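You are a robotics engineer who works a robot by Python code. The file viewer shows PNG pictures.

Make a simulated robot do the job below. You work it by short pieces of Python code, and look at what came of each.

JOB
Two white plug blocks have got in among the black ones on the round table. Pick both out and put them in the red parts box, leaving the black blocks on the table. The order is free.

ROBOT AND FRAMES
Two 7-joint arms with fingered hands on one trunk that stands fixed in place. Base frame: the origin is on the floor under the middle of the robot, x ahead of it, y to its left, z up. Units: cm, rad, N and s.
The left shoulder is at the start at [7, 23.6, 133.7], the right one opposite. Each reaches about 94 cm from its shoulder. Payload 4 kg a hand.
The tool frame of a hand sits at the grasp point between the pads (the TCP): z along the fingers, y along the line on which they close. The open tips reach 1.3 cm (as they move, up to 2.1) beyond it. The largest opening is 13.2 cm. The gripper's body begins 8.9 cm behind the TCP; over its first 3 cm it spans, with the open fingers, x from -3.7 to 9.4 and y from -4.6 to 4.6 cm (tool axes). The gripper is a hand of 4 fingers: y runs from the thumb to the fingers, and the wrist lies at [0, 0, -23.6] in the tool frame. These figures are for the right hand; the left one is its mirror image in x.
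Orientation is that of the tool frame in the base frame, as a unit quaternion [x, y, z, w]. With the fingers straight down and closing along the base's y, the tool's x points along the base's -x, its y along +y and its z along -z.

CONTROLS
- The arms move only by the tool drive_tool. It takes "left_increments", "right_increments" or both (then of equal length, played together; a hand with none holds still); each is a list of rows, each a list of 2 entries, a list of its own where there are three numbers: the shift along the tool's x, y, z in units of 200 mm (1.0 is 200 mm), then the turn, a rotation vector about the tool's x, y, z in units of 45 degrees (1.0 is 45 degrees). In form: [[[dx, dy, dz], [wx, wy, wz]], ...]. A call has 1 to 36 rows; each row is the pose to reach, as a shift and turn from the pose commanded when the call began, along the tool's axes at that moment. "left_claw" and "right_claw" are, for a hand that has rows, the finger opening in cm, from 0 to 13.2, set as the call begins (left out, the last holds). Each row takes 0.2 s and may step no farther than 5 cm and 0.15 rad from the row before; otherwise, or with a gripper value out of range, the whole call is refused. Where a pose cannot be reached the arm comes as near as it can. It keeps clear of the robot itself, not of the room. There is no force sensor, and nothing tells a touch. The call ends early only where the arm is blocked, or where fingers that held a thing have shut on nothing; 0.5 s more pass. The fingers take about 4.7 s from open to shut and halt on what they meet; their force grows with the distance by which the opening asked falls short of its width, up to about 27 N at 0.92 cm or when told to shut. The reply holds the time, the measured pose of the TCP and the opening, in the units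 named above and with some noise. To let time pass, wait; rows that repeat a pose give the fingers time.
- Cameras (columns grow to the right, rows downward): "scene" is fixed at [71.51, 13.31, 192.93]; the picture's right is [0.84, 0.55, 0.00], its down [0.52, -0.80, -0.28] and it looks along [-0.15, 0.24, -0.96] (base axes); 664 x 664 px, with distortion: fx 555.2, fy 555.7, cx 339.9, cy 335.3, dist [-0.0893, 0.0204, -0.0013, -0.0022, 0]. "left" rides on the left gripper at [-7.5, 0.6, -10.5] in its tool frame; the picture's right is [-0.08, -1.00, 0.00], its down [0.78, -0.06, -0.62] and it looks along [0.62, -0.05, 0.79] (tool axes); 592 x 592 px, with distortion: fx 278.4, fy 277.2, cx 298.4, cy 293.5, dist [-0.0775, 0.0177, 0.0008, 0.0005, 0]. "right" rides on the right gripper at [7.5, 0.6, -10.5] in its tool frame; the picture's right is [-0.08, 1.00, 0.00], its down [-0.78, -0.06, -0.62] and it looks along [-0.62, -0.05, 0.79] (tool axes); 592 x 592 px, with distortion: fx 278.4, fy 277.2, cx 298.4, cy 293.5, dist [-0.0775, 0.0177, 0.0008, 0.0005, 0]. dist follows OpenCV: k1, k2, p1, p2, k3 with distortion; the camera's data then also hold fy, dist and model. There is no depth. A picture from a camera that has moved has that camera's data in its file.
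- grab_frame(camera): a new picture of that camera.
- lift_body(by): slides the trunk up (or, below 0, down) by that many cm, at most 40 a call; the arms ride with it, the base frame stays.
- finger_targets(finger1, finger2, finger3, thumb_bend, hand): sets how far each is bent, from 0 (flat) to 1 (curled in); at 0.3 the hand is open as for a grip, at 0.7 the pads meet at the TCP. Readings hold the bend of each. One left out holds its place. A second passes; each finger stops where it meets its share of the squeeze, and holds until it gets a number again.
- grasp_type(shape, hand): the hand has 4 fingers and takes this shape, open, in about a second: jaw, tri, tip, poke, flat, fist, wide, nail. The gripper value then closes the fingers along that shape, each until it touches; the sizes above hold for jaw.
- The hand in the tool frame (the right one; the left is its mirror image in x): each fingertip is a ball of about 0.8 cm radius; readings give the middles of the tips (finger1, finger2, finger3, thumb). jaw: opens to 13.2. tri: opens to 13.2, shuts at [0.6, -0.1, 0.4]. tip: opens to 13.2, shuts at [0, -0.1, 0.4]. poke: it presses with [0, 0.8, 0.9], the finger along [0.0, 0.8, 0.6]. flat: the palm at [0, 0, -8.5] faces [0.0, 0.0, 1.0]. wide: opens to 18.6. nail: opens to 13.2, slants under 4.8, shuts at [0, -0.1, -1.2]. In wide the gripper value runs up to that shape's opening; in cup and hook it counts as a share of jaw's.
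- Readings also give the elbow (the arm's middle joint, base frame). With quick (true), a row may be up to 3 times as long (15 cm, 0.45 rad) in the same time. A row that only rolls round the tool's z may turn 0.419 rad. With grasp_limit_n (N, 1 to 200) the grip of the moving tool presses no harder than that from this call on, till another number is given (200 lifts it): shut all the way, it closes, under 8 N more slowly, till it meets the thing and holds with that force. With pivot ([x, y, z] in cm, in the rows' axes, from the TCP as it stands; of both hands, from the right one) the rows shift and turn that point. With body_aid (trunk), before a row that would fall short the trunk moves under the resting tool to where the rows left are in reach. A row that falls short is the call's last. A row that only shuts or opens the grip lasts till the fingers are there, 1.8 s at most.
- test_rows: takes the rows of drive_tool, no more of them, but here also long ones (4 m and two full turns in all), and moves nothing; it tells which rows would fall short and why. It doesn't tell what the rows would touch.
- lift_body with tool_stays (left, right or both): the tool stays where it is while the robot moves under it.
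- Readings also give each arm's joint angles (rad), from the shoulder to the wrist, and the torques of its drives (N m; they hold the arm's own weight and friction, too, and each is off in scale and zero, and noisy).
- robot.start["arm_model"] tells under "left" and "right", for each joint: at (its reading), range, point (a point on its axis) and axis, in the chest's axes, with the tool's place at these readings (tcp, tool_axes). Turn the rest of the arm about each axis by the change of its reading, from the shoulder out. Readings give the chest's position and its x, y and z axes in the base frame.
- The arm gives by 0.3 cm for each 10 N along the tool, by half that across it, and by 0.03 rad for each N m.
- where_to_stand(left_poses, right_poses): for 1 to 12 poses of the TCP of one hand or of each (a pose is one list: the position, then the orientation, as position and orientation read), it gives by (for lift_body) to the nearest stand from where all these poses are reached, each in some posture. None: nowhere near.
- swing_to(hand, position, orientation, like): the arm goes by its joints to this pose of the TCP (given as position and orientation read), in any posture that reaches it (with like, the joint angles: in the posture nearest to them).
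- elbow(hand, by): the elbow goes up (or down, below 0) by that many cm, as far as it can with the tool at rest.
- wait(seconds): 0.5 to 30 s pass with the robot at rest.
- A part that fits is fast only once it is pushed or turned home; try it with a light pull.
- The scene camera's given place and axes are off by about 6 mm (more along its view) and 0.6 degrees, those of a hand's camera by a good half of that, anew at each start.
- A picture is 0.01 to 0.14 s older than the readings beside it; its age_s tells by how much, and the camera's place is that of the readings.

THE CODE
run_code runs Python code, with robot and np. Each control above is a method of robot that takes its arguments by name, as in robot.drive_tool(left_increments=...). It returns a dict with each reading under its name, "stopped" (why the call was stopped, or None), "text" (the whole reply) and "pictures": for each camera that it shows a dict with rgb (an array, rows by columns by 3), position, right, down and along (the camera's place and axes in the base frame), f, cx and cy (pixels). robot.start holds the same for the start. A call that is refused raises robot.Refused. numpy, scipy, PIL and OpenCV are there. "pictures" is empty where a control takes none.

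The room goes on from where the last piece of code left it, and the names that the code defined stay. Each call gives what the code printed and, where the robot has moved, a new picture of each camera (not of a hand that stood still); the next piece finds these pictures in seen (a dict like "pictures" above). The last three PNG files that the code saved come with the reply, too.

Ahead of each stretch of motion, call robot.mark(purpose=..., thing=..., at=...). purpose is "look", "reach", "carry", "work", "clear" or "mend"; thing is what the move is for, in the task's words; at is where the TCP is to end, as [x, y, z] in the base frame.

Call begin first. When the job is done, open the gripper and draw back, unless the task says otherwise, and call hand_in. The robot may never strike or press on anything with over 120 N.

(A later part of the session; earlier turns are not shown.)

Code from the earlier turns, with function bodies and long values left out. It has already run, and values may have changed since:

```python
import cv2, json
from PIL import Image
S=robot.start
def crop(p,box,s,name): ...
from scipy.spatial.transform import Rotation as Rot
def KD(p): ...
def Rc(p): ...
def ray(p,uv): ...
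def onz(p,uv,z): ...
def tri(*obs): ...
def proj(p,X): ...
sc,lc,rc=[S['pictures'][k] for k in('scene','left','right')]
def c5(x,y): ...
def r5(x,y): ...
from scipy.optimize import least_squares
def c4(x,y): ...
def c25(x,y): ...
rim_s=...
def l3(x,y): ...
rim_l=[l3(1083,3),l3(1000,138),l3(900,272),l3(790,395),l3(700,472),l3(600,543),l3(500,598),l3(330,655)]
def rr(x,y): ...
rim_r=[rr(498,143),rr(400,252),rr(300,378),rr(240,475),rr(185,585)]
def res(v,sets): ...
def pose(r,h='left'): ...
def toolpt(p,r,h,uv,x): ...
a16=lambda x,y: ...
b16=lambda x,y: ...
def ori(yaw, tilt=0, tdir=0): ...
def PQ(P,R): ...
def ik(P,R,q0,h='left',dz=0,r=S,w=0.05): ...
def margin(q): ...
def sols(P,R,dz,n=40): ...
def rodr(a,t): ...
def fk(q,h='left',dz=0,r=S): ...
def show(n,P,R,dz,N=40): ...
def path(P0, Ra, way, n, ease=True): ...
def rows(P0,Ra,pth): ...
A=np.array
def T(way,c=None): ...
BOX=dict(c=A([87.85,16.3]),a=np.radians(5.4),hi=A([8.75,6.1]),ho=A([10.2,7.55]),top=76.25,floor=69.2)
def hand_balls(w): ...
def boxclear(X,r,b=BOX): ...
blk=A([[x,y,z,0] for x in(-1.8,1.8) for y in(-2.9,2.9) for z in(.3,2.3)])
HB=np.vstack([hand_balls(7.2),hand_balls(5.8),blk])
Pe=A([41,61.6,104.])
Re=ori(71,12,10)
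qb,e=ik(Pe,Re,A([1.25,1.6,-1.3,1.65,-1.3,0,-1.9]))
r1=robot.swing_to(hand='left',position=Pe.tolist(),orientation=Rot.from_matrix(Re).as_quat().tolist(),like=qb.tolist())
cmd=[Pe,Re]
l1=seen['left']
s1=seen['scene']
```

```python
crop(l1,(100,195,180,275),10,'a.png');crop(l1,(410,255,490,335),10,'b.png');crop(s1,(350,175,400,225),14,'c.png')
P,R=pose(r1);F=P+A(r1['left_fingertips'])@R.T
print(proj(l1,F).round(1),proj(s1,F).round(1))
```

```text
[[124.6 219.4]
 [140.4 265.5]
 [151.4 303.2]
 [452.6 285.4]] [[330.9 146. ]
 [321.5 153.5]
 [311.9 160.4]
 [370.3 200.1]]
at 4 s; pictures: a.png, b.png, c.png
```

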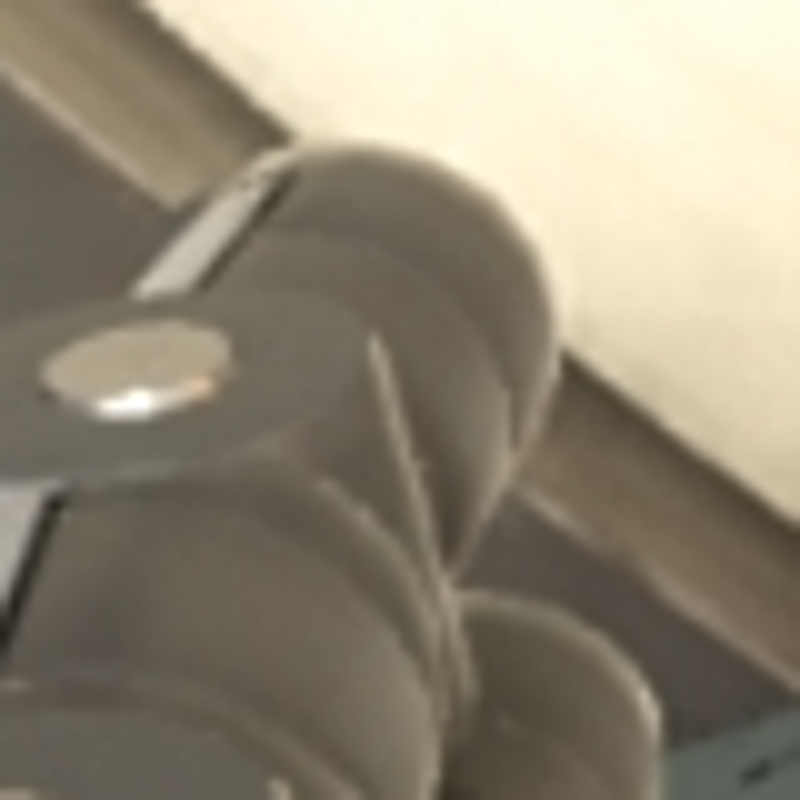

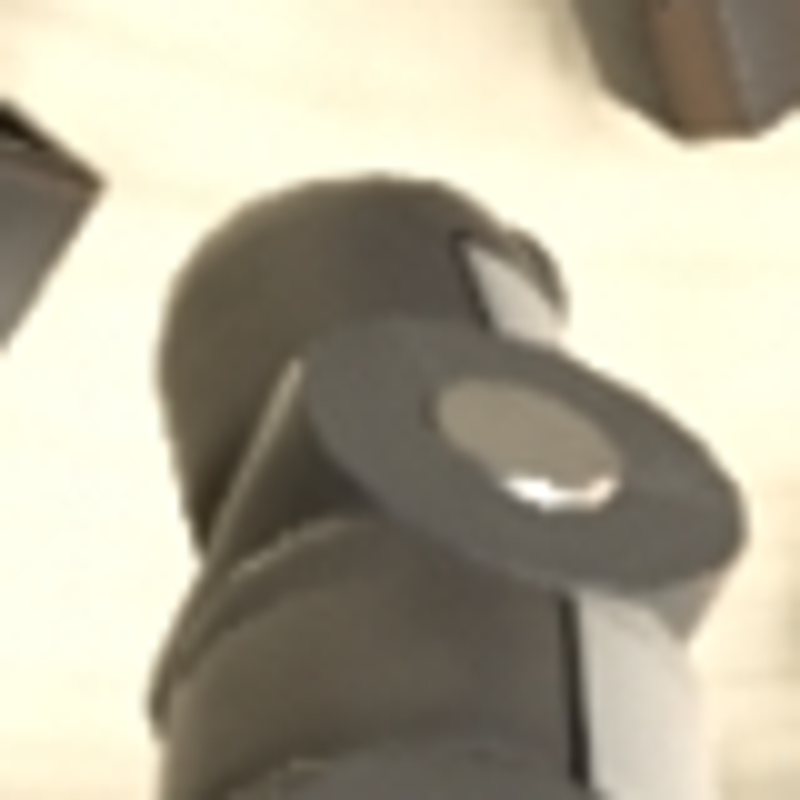

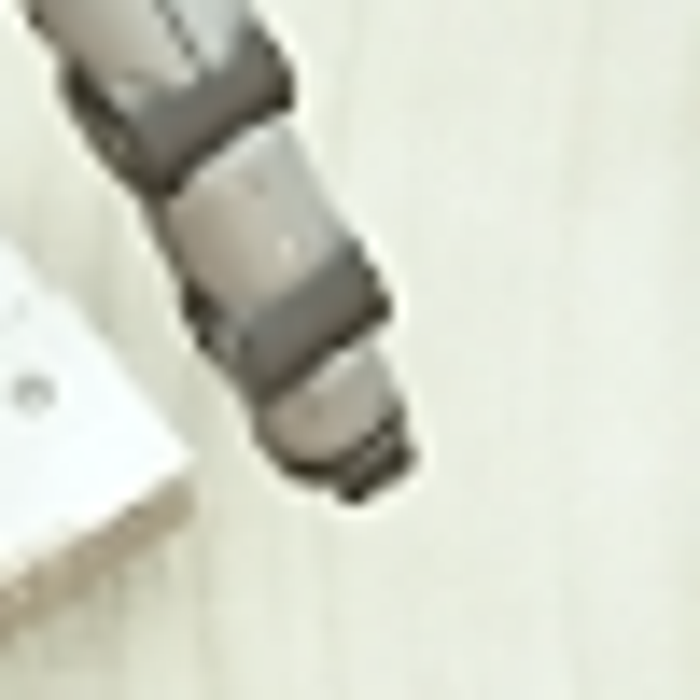

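```python
def adj(p,v):
    q=dict(p);R=Rc(p);U,_,Vt=np.linalg.svd(R);R=U@Vt
    q['position']=A(p['position'])+R@v[:3];R2=R@Rot.from_rotvec(v[3:6]).as_matrix()
    q['right'],q['down'],q['along']=R2.T;return q
PIC={'s':(sc,'scene'),'l0':(lc,'left'),'l1':(l1,'left'),'r0':(rc,'right')}
k4=lambda x,y:(390+x/4-.5,y/4-.5)
k5=lambda x,y:(330+x/5-.5,230+y/5-.5)
k9=lambda x,y:(220+x/9-.5,175+y/9-.5)
l4=lambda x,y:(100+x/4-.5,y/4-.5)
OBS={
'Aw1':{'s':a16(438,372),'l0':l4(262,474),'l1':k9(591,387)},
'Aw2':{'s':b16(435,455),'l1':k5(984,462)},
'Bb1':{'s':c4(250,455),'l0':l4(585,123),'l1':k5(367,286)},
'Bb1c1':{'s':c4(290,468),'l0':l4(556,29),'l1':k5(452,216)},
'Bb1c2':{'s':c4(229,491),'l0':l4(664,144),'l1':k5(360,362)},
'Ab2':{'s':c4(507,293),'l1':k4(318,391)},
'Bb3':{'s':c4(459,431),'l1':k4(373,785)},
'Bb4':{'s':c4(426,485),'l1':k4(362,931)},
'Ab5':{'s':c4(543,540),'l1':k4(602,819)},
'Bb6':{'s':c4(611,604),'l1':k4(746,813)},
'Ab7':{'s':c4(667,419),'l1':k4(788,347)},
'x1':{'s':c5(119,465),'r0':r5(328,312)},'x2':{'s':c5(290,126),'r0':r5(737,260)},'x3':{'s':c5(735,360),'r0':r5(697,631)},'x4':{'s':c5(577,714),'r0':r5(372,670)},
't1':{'s':c5(109,254),'r0':r5(482,101)},'t2':{'s':c5(585,148),'r0':r5(782,379)},'t3':{'s':c5(243,893),'r0':r5(68,481)}}
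P0,R0_=pose(S);F0=P0+A(S['left_fingertips'])@R0_.T
KN=[('s',F[3],(372.9,203.9),1.),('s',F0[3],(241.3,217.5),1.)]
fa=lambda x,y:(100+x/10-.5,195+y/10-.5)
fb=lambda x,y:(410+x/10-.5,255+y/10-.5)
SIL=[('l1',F[0],fa(*q),0) for q in[(360,143),(450,167),(520,228),(557,320)]]+[('l1',F[1],fa(*q),0) for q in[(500,593),(600,632),(660,725)]]+[('l1',F[3],fb(*q),1) for q in[(380,174),(270,197),(190,262),(157,360)]]
def BA(useSil=True,verbose=True):
    names=list(OBS);pk=list(PIC);cams=['scene','left','right'];G=sorted({n[0] for n in names if n[0] in 'ABxt'})
    X0=A([tri(*[(PIC[k][0],uv) for k,uv in OBS[n].items()])[0] for n in names])
    n0=18+6*len(pk)
    x0=np.r_[np.zeros(n0),.8,.95,[np.mean([X0[i,2] for i,n in enumerate(names) if n[0]==g]) for g in G],X0.ravel()]
    def camsof(x): return {k:adj(PIC[k][0],x[6*cams.index(PIC[k][1]):][:6]+x[18+6*i:][:6]) for i,k in enumerate(pk)}
    def f(x):
        C=camsof(x);X=x[n0+2+len(G):].reshape(-1,3);o=[]
        for i,n in enumerate(names):
            for k,uv in OBS[n].items(): o+=list((proj(C[k],X[i])[0]-uv)/(.7 if n[0] in 'xt' or 'c' in n else .35))
            if n[0] in G:o.append((X[i,2]-x[n0+2+G.index(n[0])])/.06)
        for k,Xk,uv,sg in KN:o+=list((proj(C[k],Xk)[0]-uv)/sg)
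        if useSil:
          for k,Xk,uv,j in SIL:
            oo,d=ray(C[k],uv);o.append((np.linalg.norm(np.cross(Xk-oo,d))-x[n0+j])/.15)
        o+=list((x[n0:n0+2]-[.8,.92])/.07)
        o+=list(x[:18]/A([.4,.4,.7,.007,.007,.007]+[.25,.25,.4,.004,.004,.004]*2))
        o+=list(x[18:n0]/A([.04,.04,.04,.0015,.0015,.0015]*len(pk)))
        return A(o)
    s=least_squares(f,x0,x_scale='jac');x=s.x;sd=np.sqrt(np.diag(np.linalg.inv(s.jac.T@s.jac)))
    X=dict(zip(names,x[n0+2+len(G):].reshape(-1,3)));SD=dict(zip(names,sd[n0+2+len(G):].reshape(-1,3)))
    print('chi2',round(2*s.cost,1),'dof',len(s.fun)-len(x),'max',np.abs(s.fun).max().round(1));print(x[:18].reshape(3,6).round(3),x[n0:n0+2+len(G)].round(2),G)
    if verbose:
        for n in names: print(n,X[n].round(2),SD[n].round(2))
    return camsof(x),X,{c:x[6*i:6*i+6] for i,c in enumerate(cams)}
np.set_printoptions(suppress=True,linewidth=150)
_=BA(False,False);print(_[1]['Aw1'])
C,X,MO=BA()
zt=X['Aw1'][2]
W1=A([onz(C['l1'],k9(*q),zt-dz) for q,dz in[((135,195),.15),((145,513),.15),((440,188),0),((427,545),0),((848,220),.2),((825,458),0),((805,618),.1)]]);print(W1.round(2))
```

```text
chi2 36.1 dof 44 max 1.8
[[ 0.061 -0.284  0.562  0.004 -0.005 -0.002]
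 [ 0.072 -0.214 -0.687  0.004 -0.002 -0.   ]
 [ 0.013 -0.074 -0.263  0.     0.    -0.   ]] [ 0.8   0.92 95.27 95.23 69.56 77.05] ['A', 'B', 't', 'x']
[41.94777642 62.08518653 95.2758194 ]
chi2 37.0 dof 55 max 1.8
[[ 0.082 -0.259  0.573  0.005 -0.005 -0.002]
 [ 0.062 -0.128 -0.737  0.005 -0.001 -0.   ]
 [ 0.034 -0.084 -0.282  0.001  0.001 -0.001]] [ 0.83  0.92 95.38 95.33 69.6  77.08] ['A', 'B', 't', 'x']
Aw1 [41.91 62.06 95.38] [0.06 0.07 0.13]
Aw2 [66.64 40.46 95.41] [0.14 0.12 0.14]
Bb1 [50.63 52.21 95.37] [0.08 0.07 0.13]
Bb1c1 [52.45 52.94 95.27] [0.09 0.09 0.14]
Bb1c2 [50.43 50.22 95.27] [0.09 0.09 0.14]
Ab2 [56.47 66.34 95.39] [0.11 0.09 0.14]
Bb3 [58.3  58.74 95.35] [0.11 0.09 0.13]
Bb4 [58.37 55.35 95.38] [0.11 0.09 0.13]
Ab5 [64.5  56.15 95.36] [0.13 0.1  0.14]
Bb6 [68.75 55.06 95.34] [0.14 0.11 0.13]
Ab7 [66.31 64.81 95.35] [0.14 0.11 0.14]
x1 [77.48  8.16 77.08] [0.28 0.24 0.67]
x2 [76.18 23.07 77.09] [0.25 0.23 0.67]
x3 [96.07 24.93 77.08] [0.37 0.26 0.67]
x4 [97.55 10.13 77.08] [0.4  0.26 0.67]
t1 [72.85 14.92 69.6 ] [0.26 0.23 0.78]
t2 [87.7  29.79 69.6 ] [0.33 0.28 0.77]
t3 [91.34 -3.5  69.6 ] [0.4  0.32 0.77]
[[38.99 64.6  95.23]
 [38.11 62.18 95.23]
 [41.23 63.95 95.38]
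 [40.21 61.2  95.38]
 [44.31 62.65 95.18]
 [43.61 60.83 95.38]
 [43.11 59.43 95.28]]
at 4 s; pictures: none, as the robot has not moved
```

```python
def height(p,top,bot,z):
    Xt=onz(p,top,z);s=least_squares(lambda h:proj(p,Xt-[0,0,h[0]])[0]-bot,[2.]);return s.x[0].round(2),s.fun.round(1)
print(height(C['l1'],k4(287,822),k4(234,803),95.3),height(C['l1'],k4(222,440),k4(155,447),95.35),height(C['l1'],k4(692,385),k4(599,394),95.35),height(C['s'],a16(625,440),a16(620,510),95.2))
rim1=[k5(0,527),k5(160,566),k5(300,591),k5(460,603),k5(900,568),k5(1140,500),fa(10,80),fa(170,210),fa(525,490),fa(795,688)]
r=least_squares(res,[78,85,95,50],args=([(C['s'],rim_s),(C['l0'],rim_l),(C['r0'],rim_r),(C['l1'],rim1)],));print(r.x.round(2),np.round(r.fun,1));RIM=r.x
G1=A([41.18,62.36,95.75]);RG1=ori(69.8)
down=path(*cmd,[(G1+[0,0,3],ori(69.8,1.5,10)),(G1,RG1)],11)
print(T(down)['text'])
for way in ([(G1+[1,0,4],ori(69,6,0)),([50,56,103],ori(55,25,0)),([68,38,103],ori(30,38,0)),([84,20,100],ori(8,44,0))],):
    print(T(down+path(G1,RG1,way,24))['text'])
```

```text
(np.float64(1.74), array([ 0.2, -0.6])) (np.float64(2.02), array([-0. , -1.3])) (np.float64(1.9), array([-0. , -0.7])) (np.float64(1.73), array([0., 0.]))
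[77.15 85.69 94.68 50.45] [-0.3 -0.1  0.   0.1  0.2  0.1 -0.  -0.2 -0.3 -0.3 -0.  -0.6 -0.5 -0.2  0.6  0.1  0.  -0.   0.  -0.1 -0.1 -0.1 -0.   0.1  0.2  0.4  0.2 -0.   0.1
  0.1  0.1  0.1  0.2  0.1 -0.  -0.   0.   0.1]
every row is in reach
left fingertips at the last pose, as now bent (base frame): [[35.0, 67.1, 95.3], [34.2, 64.9, 95.3], [33.4, 62.8, 95.3], [48.3, 59.7, 95.4]]
every row is in reach
left fingertips at the last pose, as now bent (base frame): [[85.2, 27.6, 100.5], [83.6, 27.3, 98.9], [82.0, 27.0, 97.3], [85.0, 12.5, 100.4]]
at 4 s; pictures: scene
```

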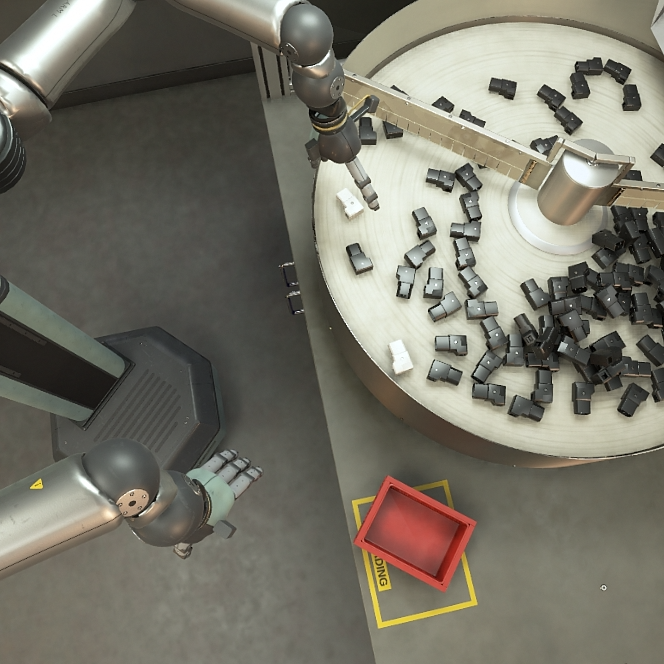

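```python
def go(pth,**kw):
    global cmd
    r=robot.drive_tool(left_increments=rows(*cmd,pth),**kw)
    cmd=[A(pth[-1][0],float),pth[-1][1]]
    print('stopped:',r['stopped']);print('\n'.join(l for l in r['text'].split('\n') if not l.startswith('right_')))
    return r
G1[2]=95.7
r2=go(path(*cmd,[(G1+[0,0,3],ori(69.8,1.5,10)),(G1,RG1)],11),left_claw=7.4)
P,R=pose(r2);print((P+A(r2['left_fingertips'])@R.T).round(2))
```

```text
stopped: None
time_s: 6.2
left_position: [41.07, 62.34, 95.72]
left_orientation: [-0.572, 0.821, -0.001, 0.0]
left_width: 7.43
left_shape: jaw
left_bend: [0.48, 0.48, 0.48, 0.48]
left_fingertips: [[-2.24, 4.54, 0.55], [0.04, 4.44, 0.52], [2.25, 4.44, 0.43], [0.01, -4.58, 0.36]]
left_joint angles: [1.375, 1.478, -1.553, 1.44, -1.388, 0.003, -1.962]
left_joint torques: [9.94, 3.66, 8.42, -0.77, 0.07, 0.02, 0.02]
left_elbow: [13.14, 57.5, 132.68]
left joints allow a turn about the tool's z of: [1.047, -4.887]
trunk travel left (down, up): [-81.6, 12.4]
chest position: [0.52, 0.33, 133.69]
chest axes: [[1.0, 0.0, -0.0032], [0.0, 1.0, -0.0024], [0.0032, 0.0024, 1.0]]
[[37.59 66.01 95.16]
 [36.89 63.84 95.19]
 [36.13 61.77 95.29]
 [45.36 60.74 95.37]]
at 6 s; pictures: scene, left
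```

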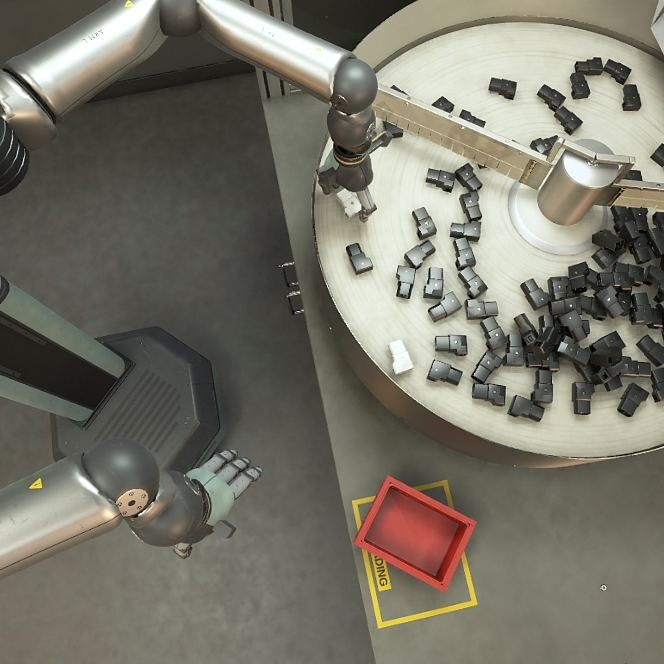

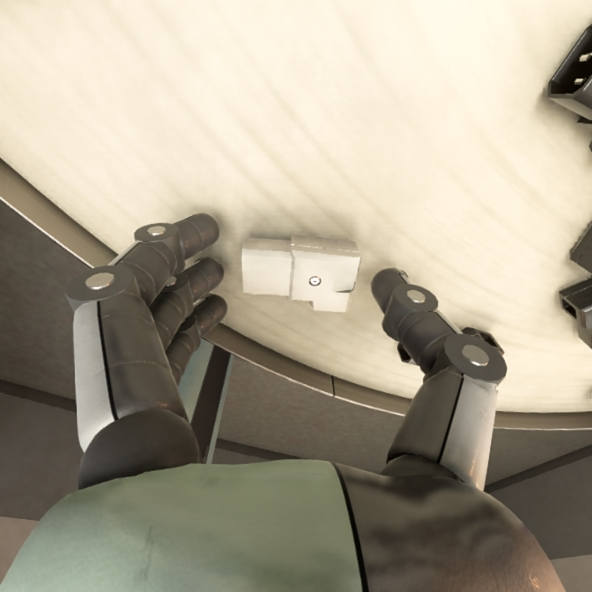

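```python
l2=seen['left'];s2=seen['scene']
crop(l2,(170,200,430,340),4.5,'a.png')
c2=adj(l2,MO['left']);print(proj(c2,X['Aw1']),proj(c2,W1).round(1))
PIC['l2']=(l2,'left');OBS['Aw1']['l2']=(314.7,280.5)
C,X,MO=BA(verbose=False);print(X['Aw1'],X['Aw2'])
for n,uv,x in[('f pip',(99,281),-3.4),('f dip',(157,231),-3.3),('t pip',(475,356),-1.2),('t dip',(416,296),-1.1)]:
    print(n,toolpt(C['l2'],r2,'left',uv,x))
print(proj(C['l2'],P+A(r2['left_fingertips'])@R.T).round(1))
crop(s2,(305,150,395,240),9,'b.png')
```

```text
[[315.37183076 284.7545253 ]] [[241.7 254.5]
 [244.2 297.1]
 [291.3 256.3]
 [287.7 304.4]
 [360.7 261.9]
 [352.9 296. ]
 [347.5 315.9]]
chi2 43.8 dof 57 max 1.9
[[ 0.075 -0.245  0.359  0.004 -0.005 -0.002]
 [ 0.074 -0.07  -0.751  0.006 -0.002 -0.   ]
 [-0.029 -0.065 -0.258  0.    -0.    -0.   ]] [ 0.83  0.93 95.28 95.24 69.46 76.97] ['A', 'B', 't', 'x']
[41.91649184 62.09613808 95.26070628] [66.71802823 40.44629404 95.29810299]
f pip [-3.4   5.67 -5.  ]
f dip [-3.3   5.46 -1.61]
t pip [-1.2  -6.02 -5.02]
t dip [-1.1  -5.07 -1.67]
[[201.3 233. ]
 [208.9 274.9]
 [213.2 309.2]
 [386.6 287.9]]
at 6 s; pictures: a.png, b.png
```

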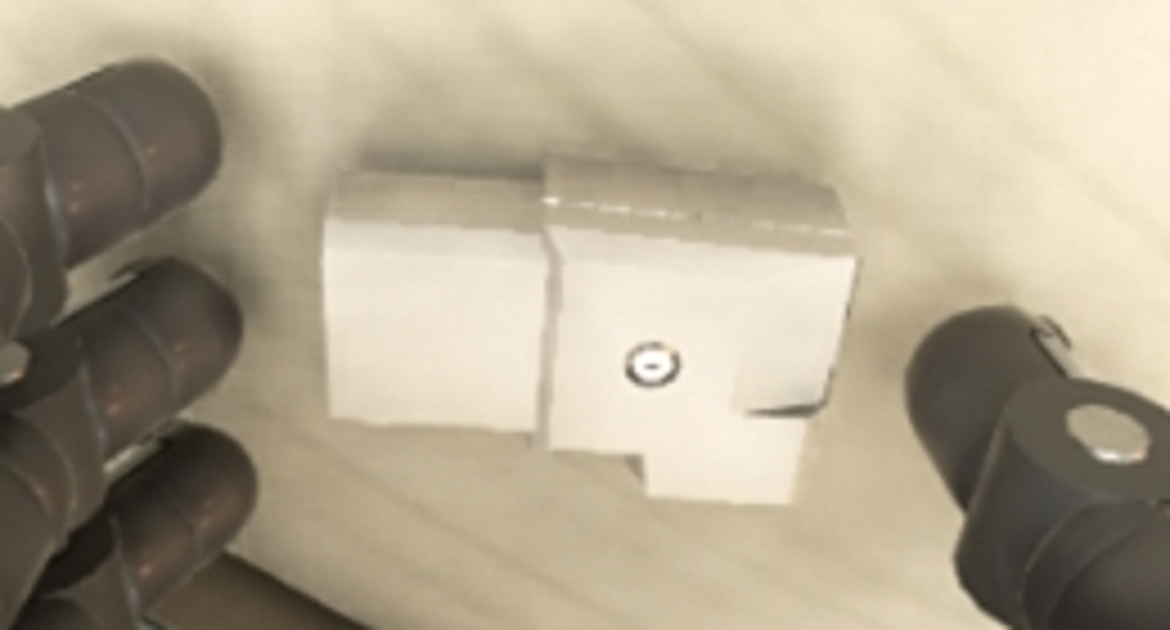

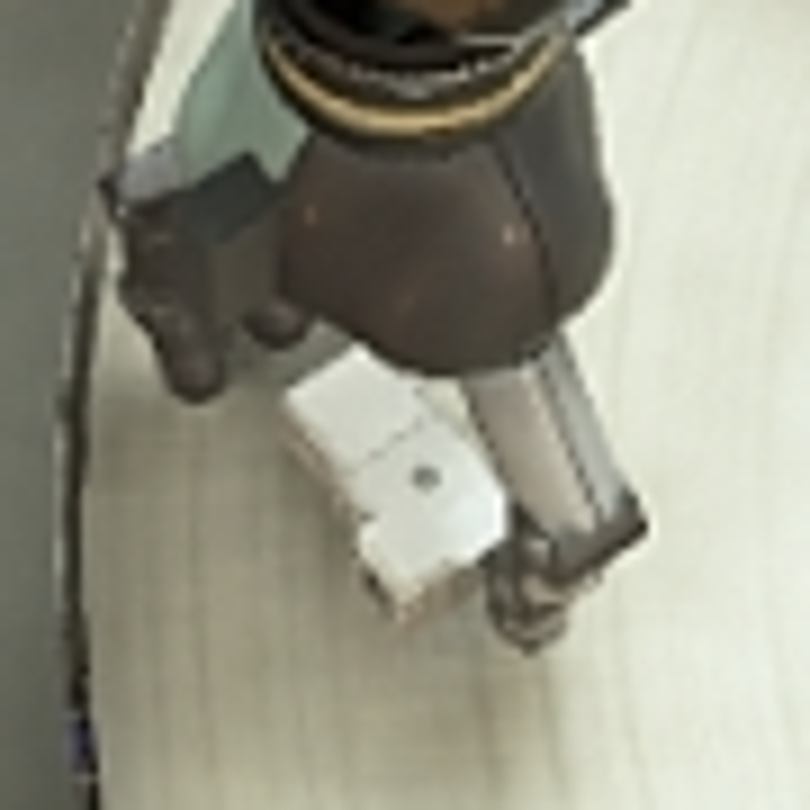

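```python
m45=lambda x,y:(170+x/4.5-.5,200+y/4.5-.5)
W1=A([onz(C['l2'],m45(*q),95.26-dz) for q,dz in[((323,222),.15),((331,417),.15),((560,228),0),((550,448),0),((857,258),.3),((793,503),0)]]);print(((W1-P)@R).round(2))
G1=A([41.25,62.36,94.8])
r3=go([(G1+[0,0,.3],RG1),(G1,RG1)],left_claw=6.9)
r3=go([(G1,RG1)],left_claw=4.8,grasp_limit_n=15)
```

```text
[[-1.52  2.76  0.6 ]
 [ 1.07  2.78  0.61]
 [-1.72  0.28  0.46]
 [ 1.22  0.2   0.46]
 [-1.45 -2.95  0.76]
 [ 1.85 -2.81  0.47]]
stopped: None
time_s: 7.1
left_position: [41.26, 62.43, 94.84]
left_orientation: [-0.572, 0.821, -0.001, 0.0]
left_width: 6.72
left_shape: jaw
left_bend: [0.5, 0.5, 0.5, 0.49]
left_fingertips: [[-2.34, 4.18, 0.48], [-0.03, 4.28, 0.5], [2.32, 4.21, 0.48], [0.02, -4.3, 0.41]]
left_joint angles: [1.356, 1.47, -1.56, 1.429, -1.361, 0.005, -1.962]
left_joint torques: [11.15, 5.33, 8.36, -0.37, -0.09, -0.03, 0.06]
left_elbow: [13.42, 57.79, 132.09]
left joints allow a turn about the tool's z of: [1.047, -4.887]
trunk travel left (down, up): [-81.6, 12.4]
chest position: [0.54, 0.34, 133.69]
chest axes: [[1.0, 0.0, -0.0034], [0.0, 1.0, -0.0025], [0.0034, 0.0025, 1.0]]
stopped: None
time_s: 8.6
left_position: [41.24, 62.43, 94.85]
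left_orientation: [-0.572, 0.821, -0.001, 0.0]
left_width: 4.7
left_shape: jaw
left_bend: [0.59, 0.51, 0.59, 0.56]
left_fingertips: [[-2.31, 2.74, 0.43], [0.0, 3.99, 0.47], [2.28, 2.67, 0.41], [0.0, -3.15, 0.26]]
left_joint angles: [1.356, 1.47, -1.56, 1.429, -1.361, 0.005, -1.962]
left_joint torques: [10.59, 4.69, 8.69, -0.62, 0.0, -0.07, 0.06]
left_elbow: [13.42, 57.79, 132.09]
left joints allow a turn about the tool's z of: [1.047, -4.887]
trunk travel left (down, up): [-81.6, 12.4]
chest position: [0.53, 0.34, 133.69]
chest axes: [[1.0, 0.0, -0.0033], [0.0, 1.0, -0.0025], [0.0033, 0.0025, 1.0]]
at 9 s; pictures: scene, left
```

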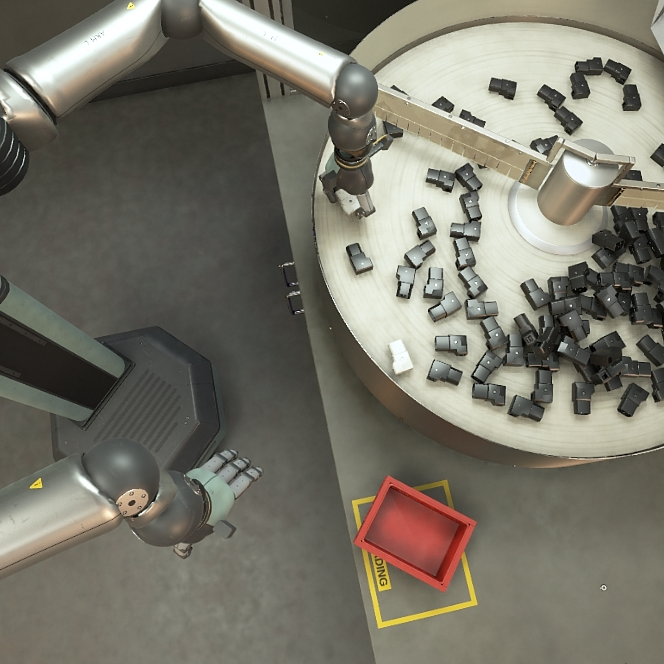

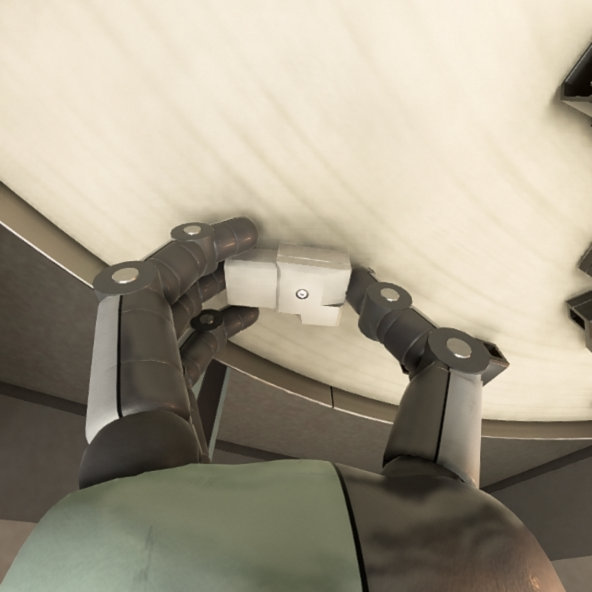

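```python
l3p=seen['left'];c3=adj(l3p,MO['left'])
for n,uv,x in[('f pip',(125,275),-3.5),('f dip',(192,231),-3.35),('t pip',(459,347),-1.3),('t dip',(390,293),-1.15),('f3 dip',(208,318),1.25)]:
    print(n,toolpt(c3,r3,'left',uv,x))
def setbox(C,X):
    Q=A([X[k] for k in('x1','x2','x3','x4')]);zt=Q[:,2].mean();d=(Q[2]+Q[3]-Q[0]-Q[1])/2;a=np.arctan2(d[1],d[0]);c=Q.mean(0)[:2]
    M=A([[np.cos(a),-np.sin(a)],[np.sin(a),np.cos(a)]])
    I=A([onz(C['s'],c5(*q),zt)[:2] for q in[(237,310),(497,272),(625,515),(362,557)]])
    print('centre',c.round(2),'ang',np.degrees(a).round(1),'top',zt.round(2),'outer',((Q[:,:2]-c)@M).round(2).tolist(),'inner',((I-c)@M).round(2).tolist())
    BOX.update(c=c,a=a,top=zt)
setbox(C,X);print('floor',tri((C['s'],c5(645,372)),(C['r0'],r5(628,520))))
BOX.update(hi=A([8.5,6.0]),ho=A([10,7.5]),floor=BOX['top']-6.3)
def hand_balls(tf,tt):
    B=[]
    for x,s,t in((-2.3,1,tf),(0,1,tf),(2.3,1,tf),(0,-1,tt)):
        e=.1 if s<0 else 0
        ch=A([[x,s*t,.5,.83+e],[x,s*(5.4+.75*(t-4.5)-3*e),-1.75,.95+e],[x,s*(5.55+.33*(t-4.5)+3*e),-5.1,1.1+e],[x,s*3.3,-9.5,1.35]])
        for a,b in zip(ch[:-1],ch[1:]): B+=[a+(b-a)*u for u in np.linspace(0,1,5)]
    for z in(-10.5,-12,-14,-17):
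        B+=[[x,y,z,2] for x in(-2,2) for y in(-2.6,2.6)]
    B+=[[-8,.6,-11.2,2],[-5.5,.6,-11.5,1.2]]
    return A(B)
blk=A([[x,y+.5,z,0] for x in(-1.5,2) for y in(-2.85,2.85) for z in(-.45,1.5)])
HB=np.vstack([hand_balls(4.2,4.3),blk])
def reachq(P,R,yaw,dz): return ik(A(P,float),R,A([1.4,.15,-2,.7,-.5,-.2,-2.4+np.radians(yaw)]),dz=dz,w=.005)
def search(dz,clear=.6,Lmax=69.3,extra=None,yaws=range(0,121,15)):
    out=[];sh=A([7.1,23.7,133.7+dz])
    for yaw in yaws:
        best=None
        for tl in(28,32,36,40,45):
            for td in(-25,-15,-5,5):
                R=ori(yaw,tl,td);Y=HB[:,:3]@R.T;z0=BOX['floor']+.4-(Y[:,2]-HB[:,3]).min()
                for z in np.arange(z0,78,.4):
                    if best and z>best[0]: break
                    ok=[]
                    for x in np.arange(84,92,.5):
                        if np.linalg.norm(A([x,16.5,z])-23.6*R[:,2]-sh)>Lmax: break
                        for y in np.arange(14.5,19,.5):
                            cl=boxclear(Y+[x,y,z],HB[:,3])[0]
                            if extra: cl=min(cl,extra(Y+[x,y,z],HB[:,3]))
                            if cl>=clear: ok.append((cl,x,y))
                    if ok: best=(z,tl,td,max(ok));break
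        if best:
            z,tl,td,(cl,x,y)=best;q,e=reachq([x,y,z],ori(yaw,tl,td),yaw,dz)
            print(dz,'yaw',yaw,'tilt',tl,td,'P',x,y,round(z,1),'over floor',round(z-BOX['floor'],1),'cl',round(cl,2),q.round(2),round(e,2))
q,e=reachq([88,16.5,74],ori(50,40,-5),50,-28);print(q.round(2),np.linalg.norm(fk(q,dz=-28)[2][5]-fk(q,dz=-28)[2][1]))
q,e=reachq([89,16.5,74],ori(50,40,-5),50,-28);print(q.round(2),np.linalg.norm(fk(q,dz=-28)[2][5]-fk(q,dz=-28)[2][1]))
search(-28,Lmax=67.6)
```

```text
f pip [-3.5   4.89 -4.67]
f dip [-3.35  4.03 -1.4 ]
t pip [-1.3  -5.7  -4.65]
t dip [-1.15 -4.07 -1.54]
f3 dip [ 1.25  4.01 -1.23]
centre [86.96 16.47] ang 5.4 top 76.97 outer [[-10.12, -7.5], [-10.0, 7.5], [10.02, 7.46], [10.1, -7.46]] inner [[-8.67, 0.04], [-0.03, 6.19], [8.59, 0.07], [0.0, -6.12]]
floor (array([94.48, 22.96, 71.22]), [0.02, 0.02])
[ 1.54  0.18 -1.89  0.62 -0.71 -0.05 -1.73] 67.55089566643758
[ 1.52  0.11 -1.94  0.47 -0.69  0.04 -1.74] 68.52721853751302
-28 yaw 0 tilt 45 -25 P 88.5 14.5 77.8 over floor 7.1 cl 0.74 [ 1.56  0.29 -1.86  0.7  -0.58  0.15 -2.56] 0.0
-28 yaw 15 tilt 45 -25 P 88.0 14.5 77.0 over floor 6.3 cl 0.71 [ 1.56  0.31 -1.86  0.75 -0.56  0.13 -2.28] 0.0
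-28 yaw 30 tilt 45 -15 P 87.5 14.5 76.7 over floor 6.0 cl 0.62 [ 1.57  0.32 -1.86  0.86 -0.6  -0.07 -2.02] 0.0
-28 yaw 45 tilt 45 5 P 89.5 15.5 76.2 over floor 5.5 cl 0.68 [ 1.55  0.1  -1.94  0.58 -0.71 -0.18 -1.8 ] 0.0
-28 yaw 60 tilt 45 -15 P 89.0 15.0 75.5 over floor 4.9 cl 0.67 [ 1.53  0.25 -1.87  0.7  -0.58 -0.   -1.54] 0.0
-28 yaw 75 tilt 45 -15 P 89.0 15.5 75.2 over floor 4.6 cl 0.7 [ 1.53  0.26 -1.88  0.7  -0.57  0.01 -1.27] 0.0
-28 yaw 90 tilt 45 5 P 89.0 17.5 75.4 over floor 4.7 cl 1.02 [ 1.56  0.17 -1.94  0.67 -0.69 -0.2  -1.01] 0.0
-28 yaw 105 tilt 40 -15 P 88.0 18.0 75.4 over floor 4.7 cl 0.63 [ 1.54  0.26 -1.83  0.63 -0.69  0.07 -0.82] 0.0
-28 yaw 120 tilt 45 -15 P 89.0 18.5 75.5 over floor 4.8 cl 1.05 [ 1.53  0.32 -1.85  0.72 -0.57  0.02 -0.54] 0.0
at 9 s; pictures: none, as the robot has not moved
```

```python
print('drum foot',[round(float(np.linalg.norm(onz(C['s'],uv,69.5)[:2]-RIM[:2])),1) for uv in[c25(400,1128),c25(250,1055),c25(560,1168)]])
RB1=ori(93,43,0);H1=A([87,18.6,104.5])
carry=path(*cmd,[(G1+[.6,0,4],ori(70,5,0)),([50,56,103],ori(74,24,0)),([69,37,104.5],ori(86,38,0)),(H1,RB1)],26)
t=T(carry);print(t['text'])
if 'every row' in t['text']:
    robot.mark(purpose='carry',thing='first white plug block',at=[89.5,18.8,75.4])
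    r4=go(carry)
```

```text
drum foot [50.1, 51.0, 50.4]
every row is in reach
left fingertips at the last pose, as now bent (base frame): [[85.2, 20.7, 102.3], [84.5, 18.4, 101.5], [85.4, 16.2, 102.5], [89.5, 18.8, 106.4]]
stopped: None
time_s: 14.4
left_position: [86.96, 18.68, 104.59]
left_orientation: [0.674, -0.641, 0.266, -0.254]
left_width: 4.88
left_shape: jaw
left_bend: [0.56, 0.53, 0.56, 0.55]
left_fingertips: [[-2.3, 3.11, 0.5], [-0.01, 3.7, 0.59], [2.3, 3.14, 0.5], [-0.02, -3.44, 0.47]]
left_joint angles: [1.457, 0.361, -1.51, 0.89, -0.81, -0.428, -1.192]
left_joint torques: [26.13, 0.97, 7.55, 0.58, 1.34, -0.28, 0.05]
left_elbow: [40.0, 32.75, 129.68]
left joints allow a turn about the tool's z of: [2.618, -6.283]
trunk travel left (down, up): [-81.6, 12.4]
chest position: [0.63, 0.09, 133.42]
chest axes: [[1.0, 0.0, -0.0047], [0.0, 1.0, -0.001], [0.0047, 0.001, 1.0]]
at 14 s; pictures: scene, left
```

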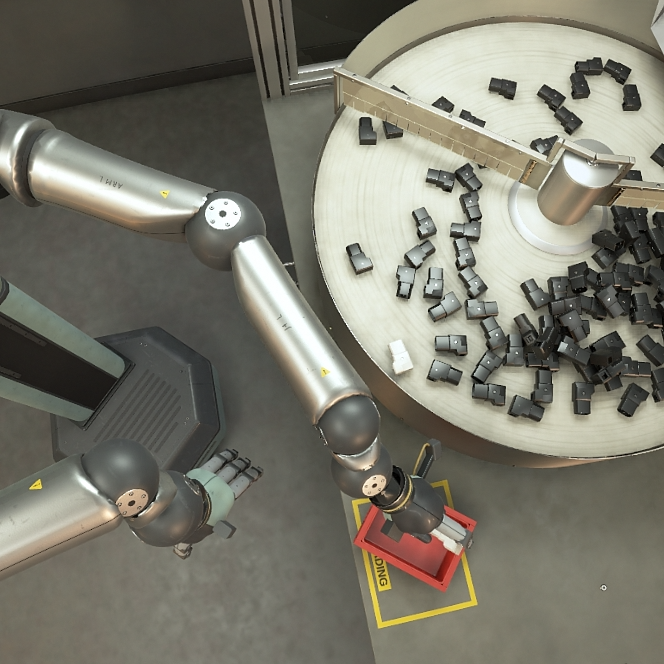

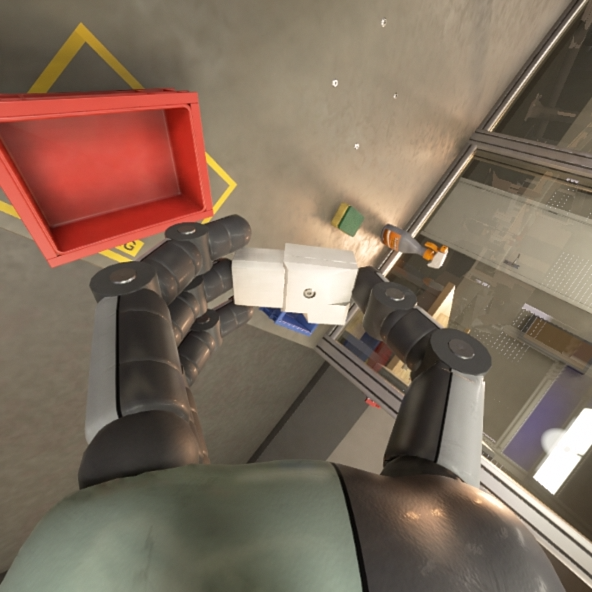

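```python
l4p=seen['left'];c4p=adj(l4p,MO['left'])
for k in('x1','x2','x3','x4','t1','t2','t3'): print(k,proj(c4p,X[k]).round(1)*4+2)
crop(l4p,(0,0,270,290),4,'a.png')
```

```text
x1 [[ 218.8 1066.4]]
x2 [[-184.8  415.2]]
x3 [[798.8 375.2]]
x4 [[864.8 860. ]]
t1 [[-152.4  762.8]]
t2 [[340.  100.4]]
t3 [[ 668.  1121.2]]
at 14 s; pictures: a.png
```

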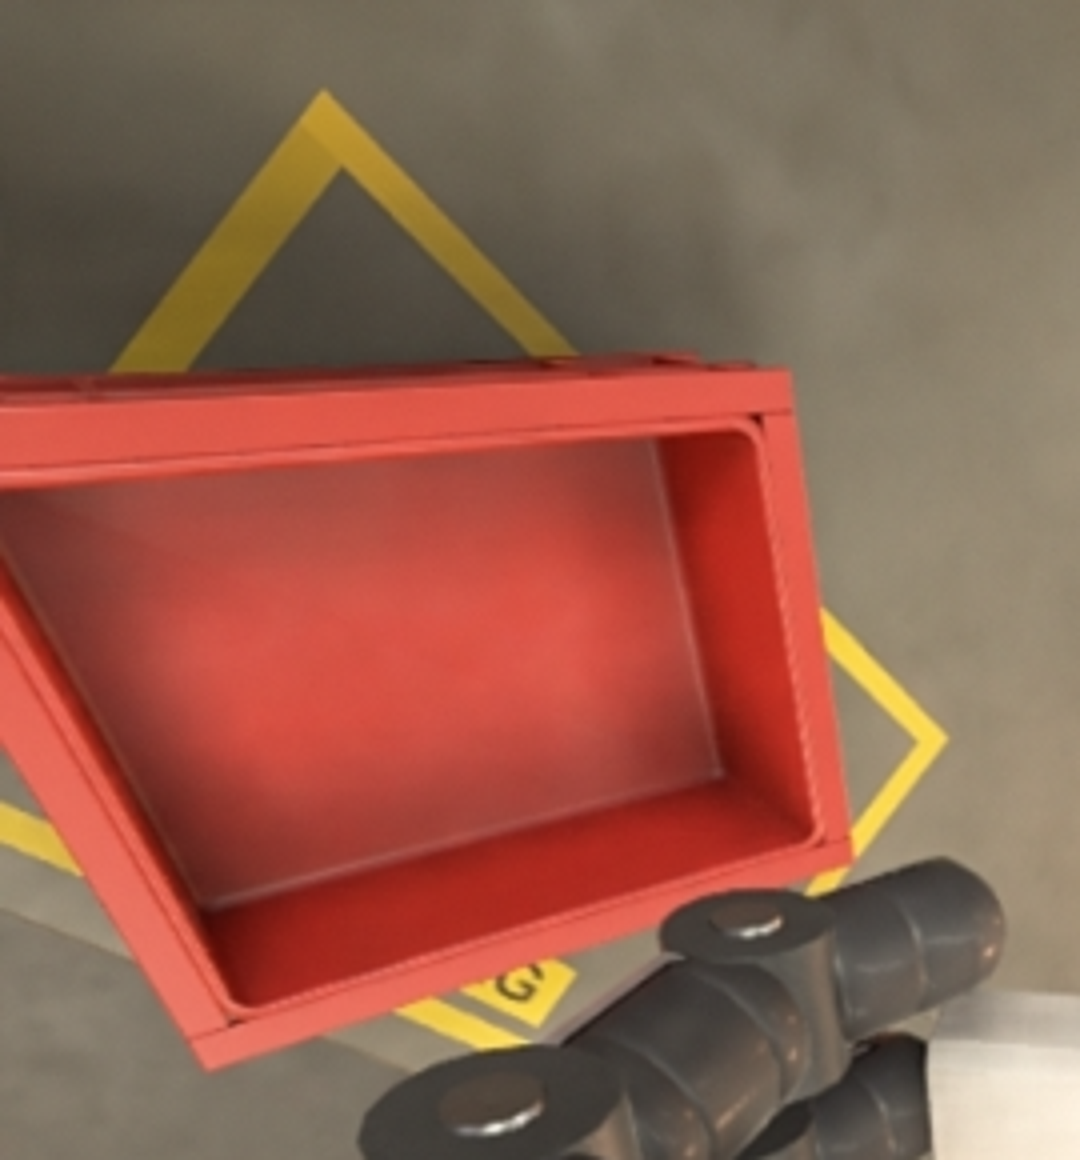

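```python
n4=lambda x,y:(x/4-.5,y/4-.5)
PIC['l4']=(l4p,'left')
OBS['x1']['l4']=n4(210,1072);OBS['x3']['l4']=n4(789,370);OBS['x4']['l4']=n4(854,860);OBS['t2']['l4']=n4(324,88)
OBS['t4']={'s':c5(739,772),'l4':n4(949,738)}
OBS['f4']={'s':c5(527,630),'l4':n4(722,776)}
C,X,MO=BA(verbose=False);setbox(C,X);print(X['f4'],X['Aw2'],X['Aw1'])
for z in(70,70.5,71):print(z,onz(C['l4'],n4(205,908),z).round(2),onz(C['l4'],n4(722,776),z).round(2))
print('floor',tri((C['s'],c5(645,372)),(C['r0'],r5(628,520))))
```

```text
chi2 48.5 dof 68 max 1.7
[[ 0.077 -0.18   0.677  0.006 -0.006 -0.   ]
 [ 0.048 -0.071 -0.678  0.005 -0.002  0.001]
 [-0.008 -0.092 -0.333  0.001  0.001 -0.   ]] [ 0.83  0.94 95.28 95.24 69.7  77.16] ['A', 'B', 't', 'x']
centre [86.67 16.52] ang 5.6 top 77.16 outer [[-10.04, -7.5], [-9.92, 7.5], [10.01, 7.43], [9.95, -7.43]] inner [[-8.63, 0.07], [-0.0, 6.15], [8.55, 0.03], [-0.02, -6.09]]
[95.37332965 11.48583602 70.76718451] [66.58861733 40.43969001 95.30604964] [41.8815641  62.07875147 95.26461489]
70 [78.79  9.69 70.  ] [95.67 11.2  70.  ]
70.5 [78.79  9.89 70.5 ] [95.47 11.38 70.5 ]
71 [78.79 10.09 71.  ] [95.27 11.56 71.  ]
floor (array([94.14, 22.98, 71.47]), [0.03, 0.03])
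at 14 s; pictures: none, as the robot has not moved
```

```python
BOX.update(hi=A([8.45,6.0]),floor=70.85)
RP1=ori(95,42,3);Y=HB[:,:3]@RP1.T
for Pp in([89.3,18.8,75.2],[89.3,18.6,75.2],[89,18.6,75.2]):
    print(Pp,np.round(boxclear(Y+Pp,HB[:,3]),2),[ (dz,)+tuple(np.round(v,2) for v in ik(A(Pp),RP1,A(r4['left_joint angles']),dz=dz,r=r4,w=.005)) for dz in(-25,)])
Hn=H1-[0,0,25];print('hover clear',boxclear(HB[:,:3]@RB1.T+Hn,HB[:,3]))
r5_=robot.lift_body(by=-25);print(r5_['text'])
cmd[0]=cmd[0]-[0,0,25]
```

```text
[89.3, 18.8, 75.2] [0.33 0.29] [(-25, array([ 1.4 ,  0.17, -1.51,  0.49, -0.72, -0.32, -1.33]), np.float64(0.0))]
[89.3, 18.6, 75.2] [0.52 0.29] [(-25, array([ 1.4 ,  0.16, -1.51,  0.49, -0.72, -0.32, -1.33]), np.float64(0.0))]
[89, 18.6, 75.2] [0.49 0.29] [(-25, array([ 1.4 ,  0.19, -1.52,  0.54, -0.72, -0.34, -1.31]), np.float64(0.0))]
hover clear (np.float64(0.5055713320688824), np.float64(4.511761604578538))
time_s: 18.1
left_position: [86.96, 18.62, 79.71]
left_orientation: [0.674, -0.641, 0.266, -0.254]
left_width: 4.9
left_shape: jaw
left_bend: [0.56, 0.53, 0.56, 0.56]
left_fingertips: [[-2.3, 3.11, 0.5], [-0.01, 3.7, 0.59], [2.3, 3.14, 0.5], [-0.02, -3.44, 0.47]]
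left_joint angles: [1.456, 0.356, -1.506, 0.881, -0.808, -0.426, -1.199]
left_joint torques: [25.87, 0.31, 7.3, 0.03, 1.32, -0.19, -0.02]
left_elbow: [40.47, 32.6, 104.98]
right_position: [56.12, 3.0, 84.61]
right_orientation: [0.0, 1.0, -0.002, 0.0]
right_width: 13.18
right_shape: jaw
right_bend: [0.3, 0.3, 0.3, 0.3]
right_fingertips: [[2.28, 7.4, 0.51], [-0.11, 7.4, 0.49], [-2.24, 7.41, 0.52], [0.05, -7.51, 0.39]]
right_joint angles: [1.991, -0.003, -1.991, 1.349, -1.253, 0.497, 1.342]
right_joint torques: [19.11, 1.43, 5.14, -5.31, 0.53, 0.02, 0.0]
right_elbow: [39.2, -20.72, 121.83]
trunk travel left (down, up): [-56.6, 37.4]
chest position: [0.49, 0.06, 108.47]
chest axes: [[1.0, 0.0, -0.0045], [0.0, 1.0, -0.0009], [0.0045, 0.0009, 1.0]]
at 18 s; pictures: scene, right, left
```

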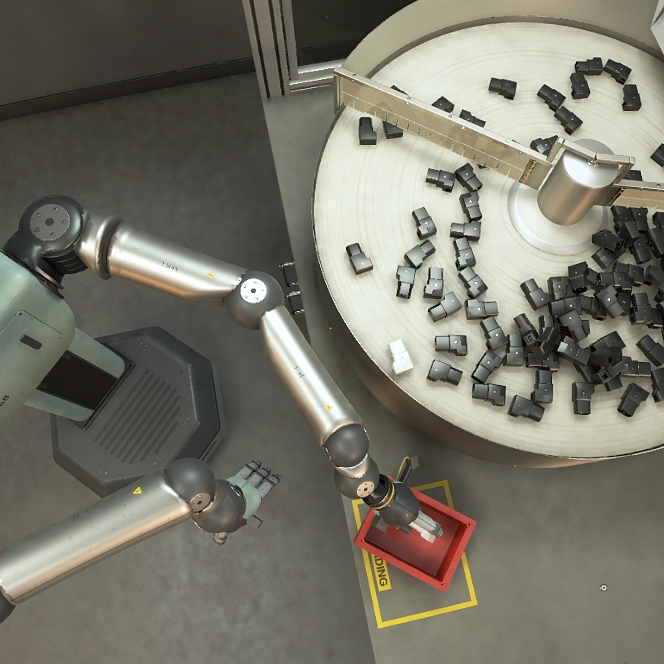

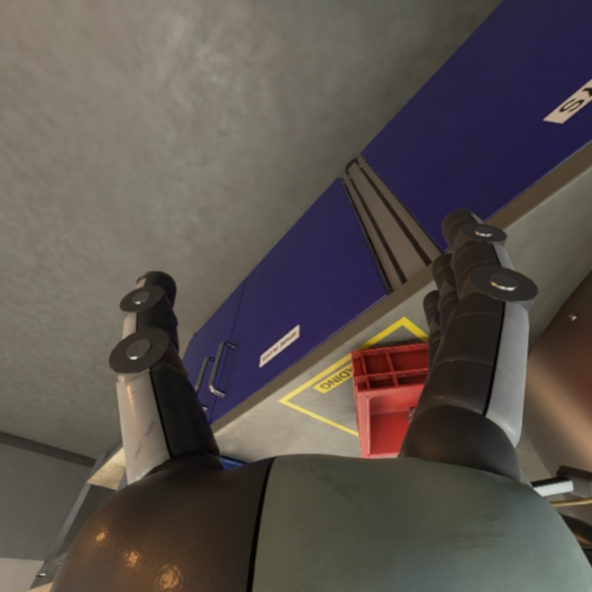

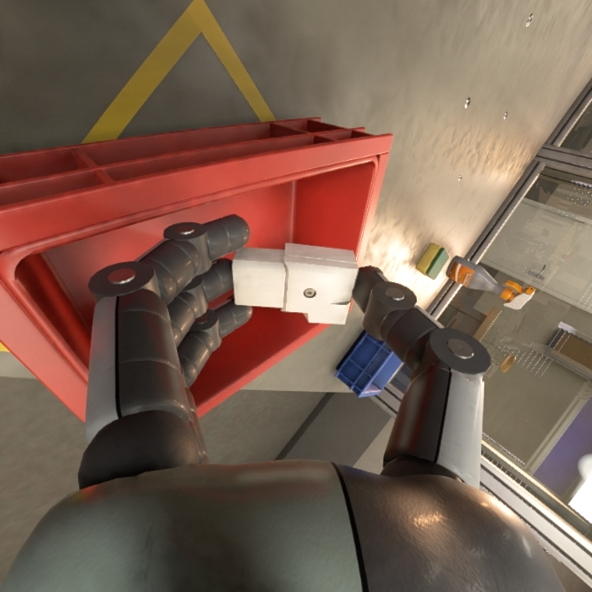

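```python
l5=seen['left'];c5p=adj(l5,MO['left'])
def boxpts(h,z):
    a=BOX['a'];M=A([[np.cos(a),-np.sin(a)],[np.sin(a),np.cos(a)]]);Q=A([[-1,-1],[-1,1],[1,1],[1,-1],[-1,-1]])*h
    Q=np.vstack([np.linspace(a_,b_,25) for a_,b_ in zip(Q[:-1],Q[1:])]);return np.c_[Q@M.T+BOX['c'],np.full(len(Q),z)]
def overlay(p,name,s=2):
    im=cv2.resize(p['rgb'],None,fx=s,fy=s,interpolation=cv2.INTER_CUBIC)
    for h,z,col in((BOX['ho'],BOX['top'],(0,255,0)),(BOX['hi'],BOX['top'],(0,255,255)),(A([8.3,5.85]),BOX['floor'],(255,255,0))):
        for u in proj(p,boxpts(h,z)):
            if np.abs(u).max()<2000: cv2.circle(im,(int((u[0]+.5)*s),int((u[1]+.5)*s)),2,col,-1)
    Image.fromarray(im).save(name)
overlay(c5p,'a.png')
PP1=A([89.1,18.5,75.15])
dn=path(*cmd,[([88.5,18.5,77.6],ori(94.5,42.3,2)),(PP1,RP1)],5)
print([np.round(boxclear(HB[:,:3]@R.T+P,HB[:,3]),2).tolist() for P,R in dn]);print(T(dn)['text'])
```

```text
[[0.55, 4.11], [0.64, 3.22], [0.64, 2.03], [0.61, 0.87], [0.58, 0.24]]
every row is in reach
left fingertips at the last pose, as now bent (base frame): [[86.9, 20.6, 72.8], [86.7, 18.2, 72.4], [87.3, 16.0, 72.9], [91.8, 18.8, 77.3]]
at 18 s; pictures: scene, a.png
```

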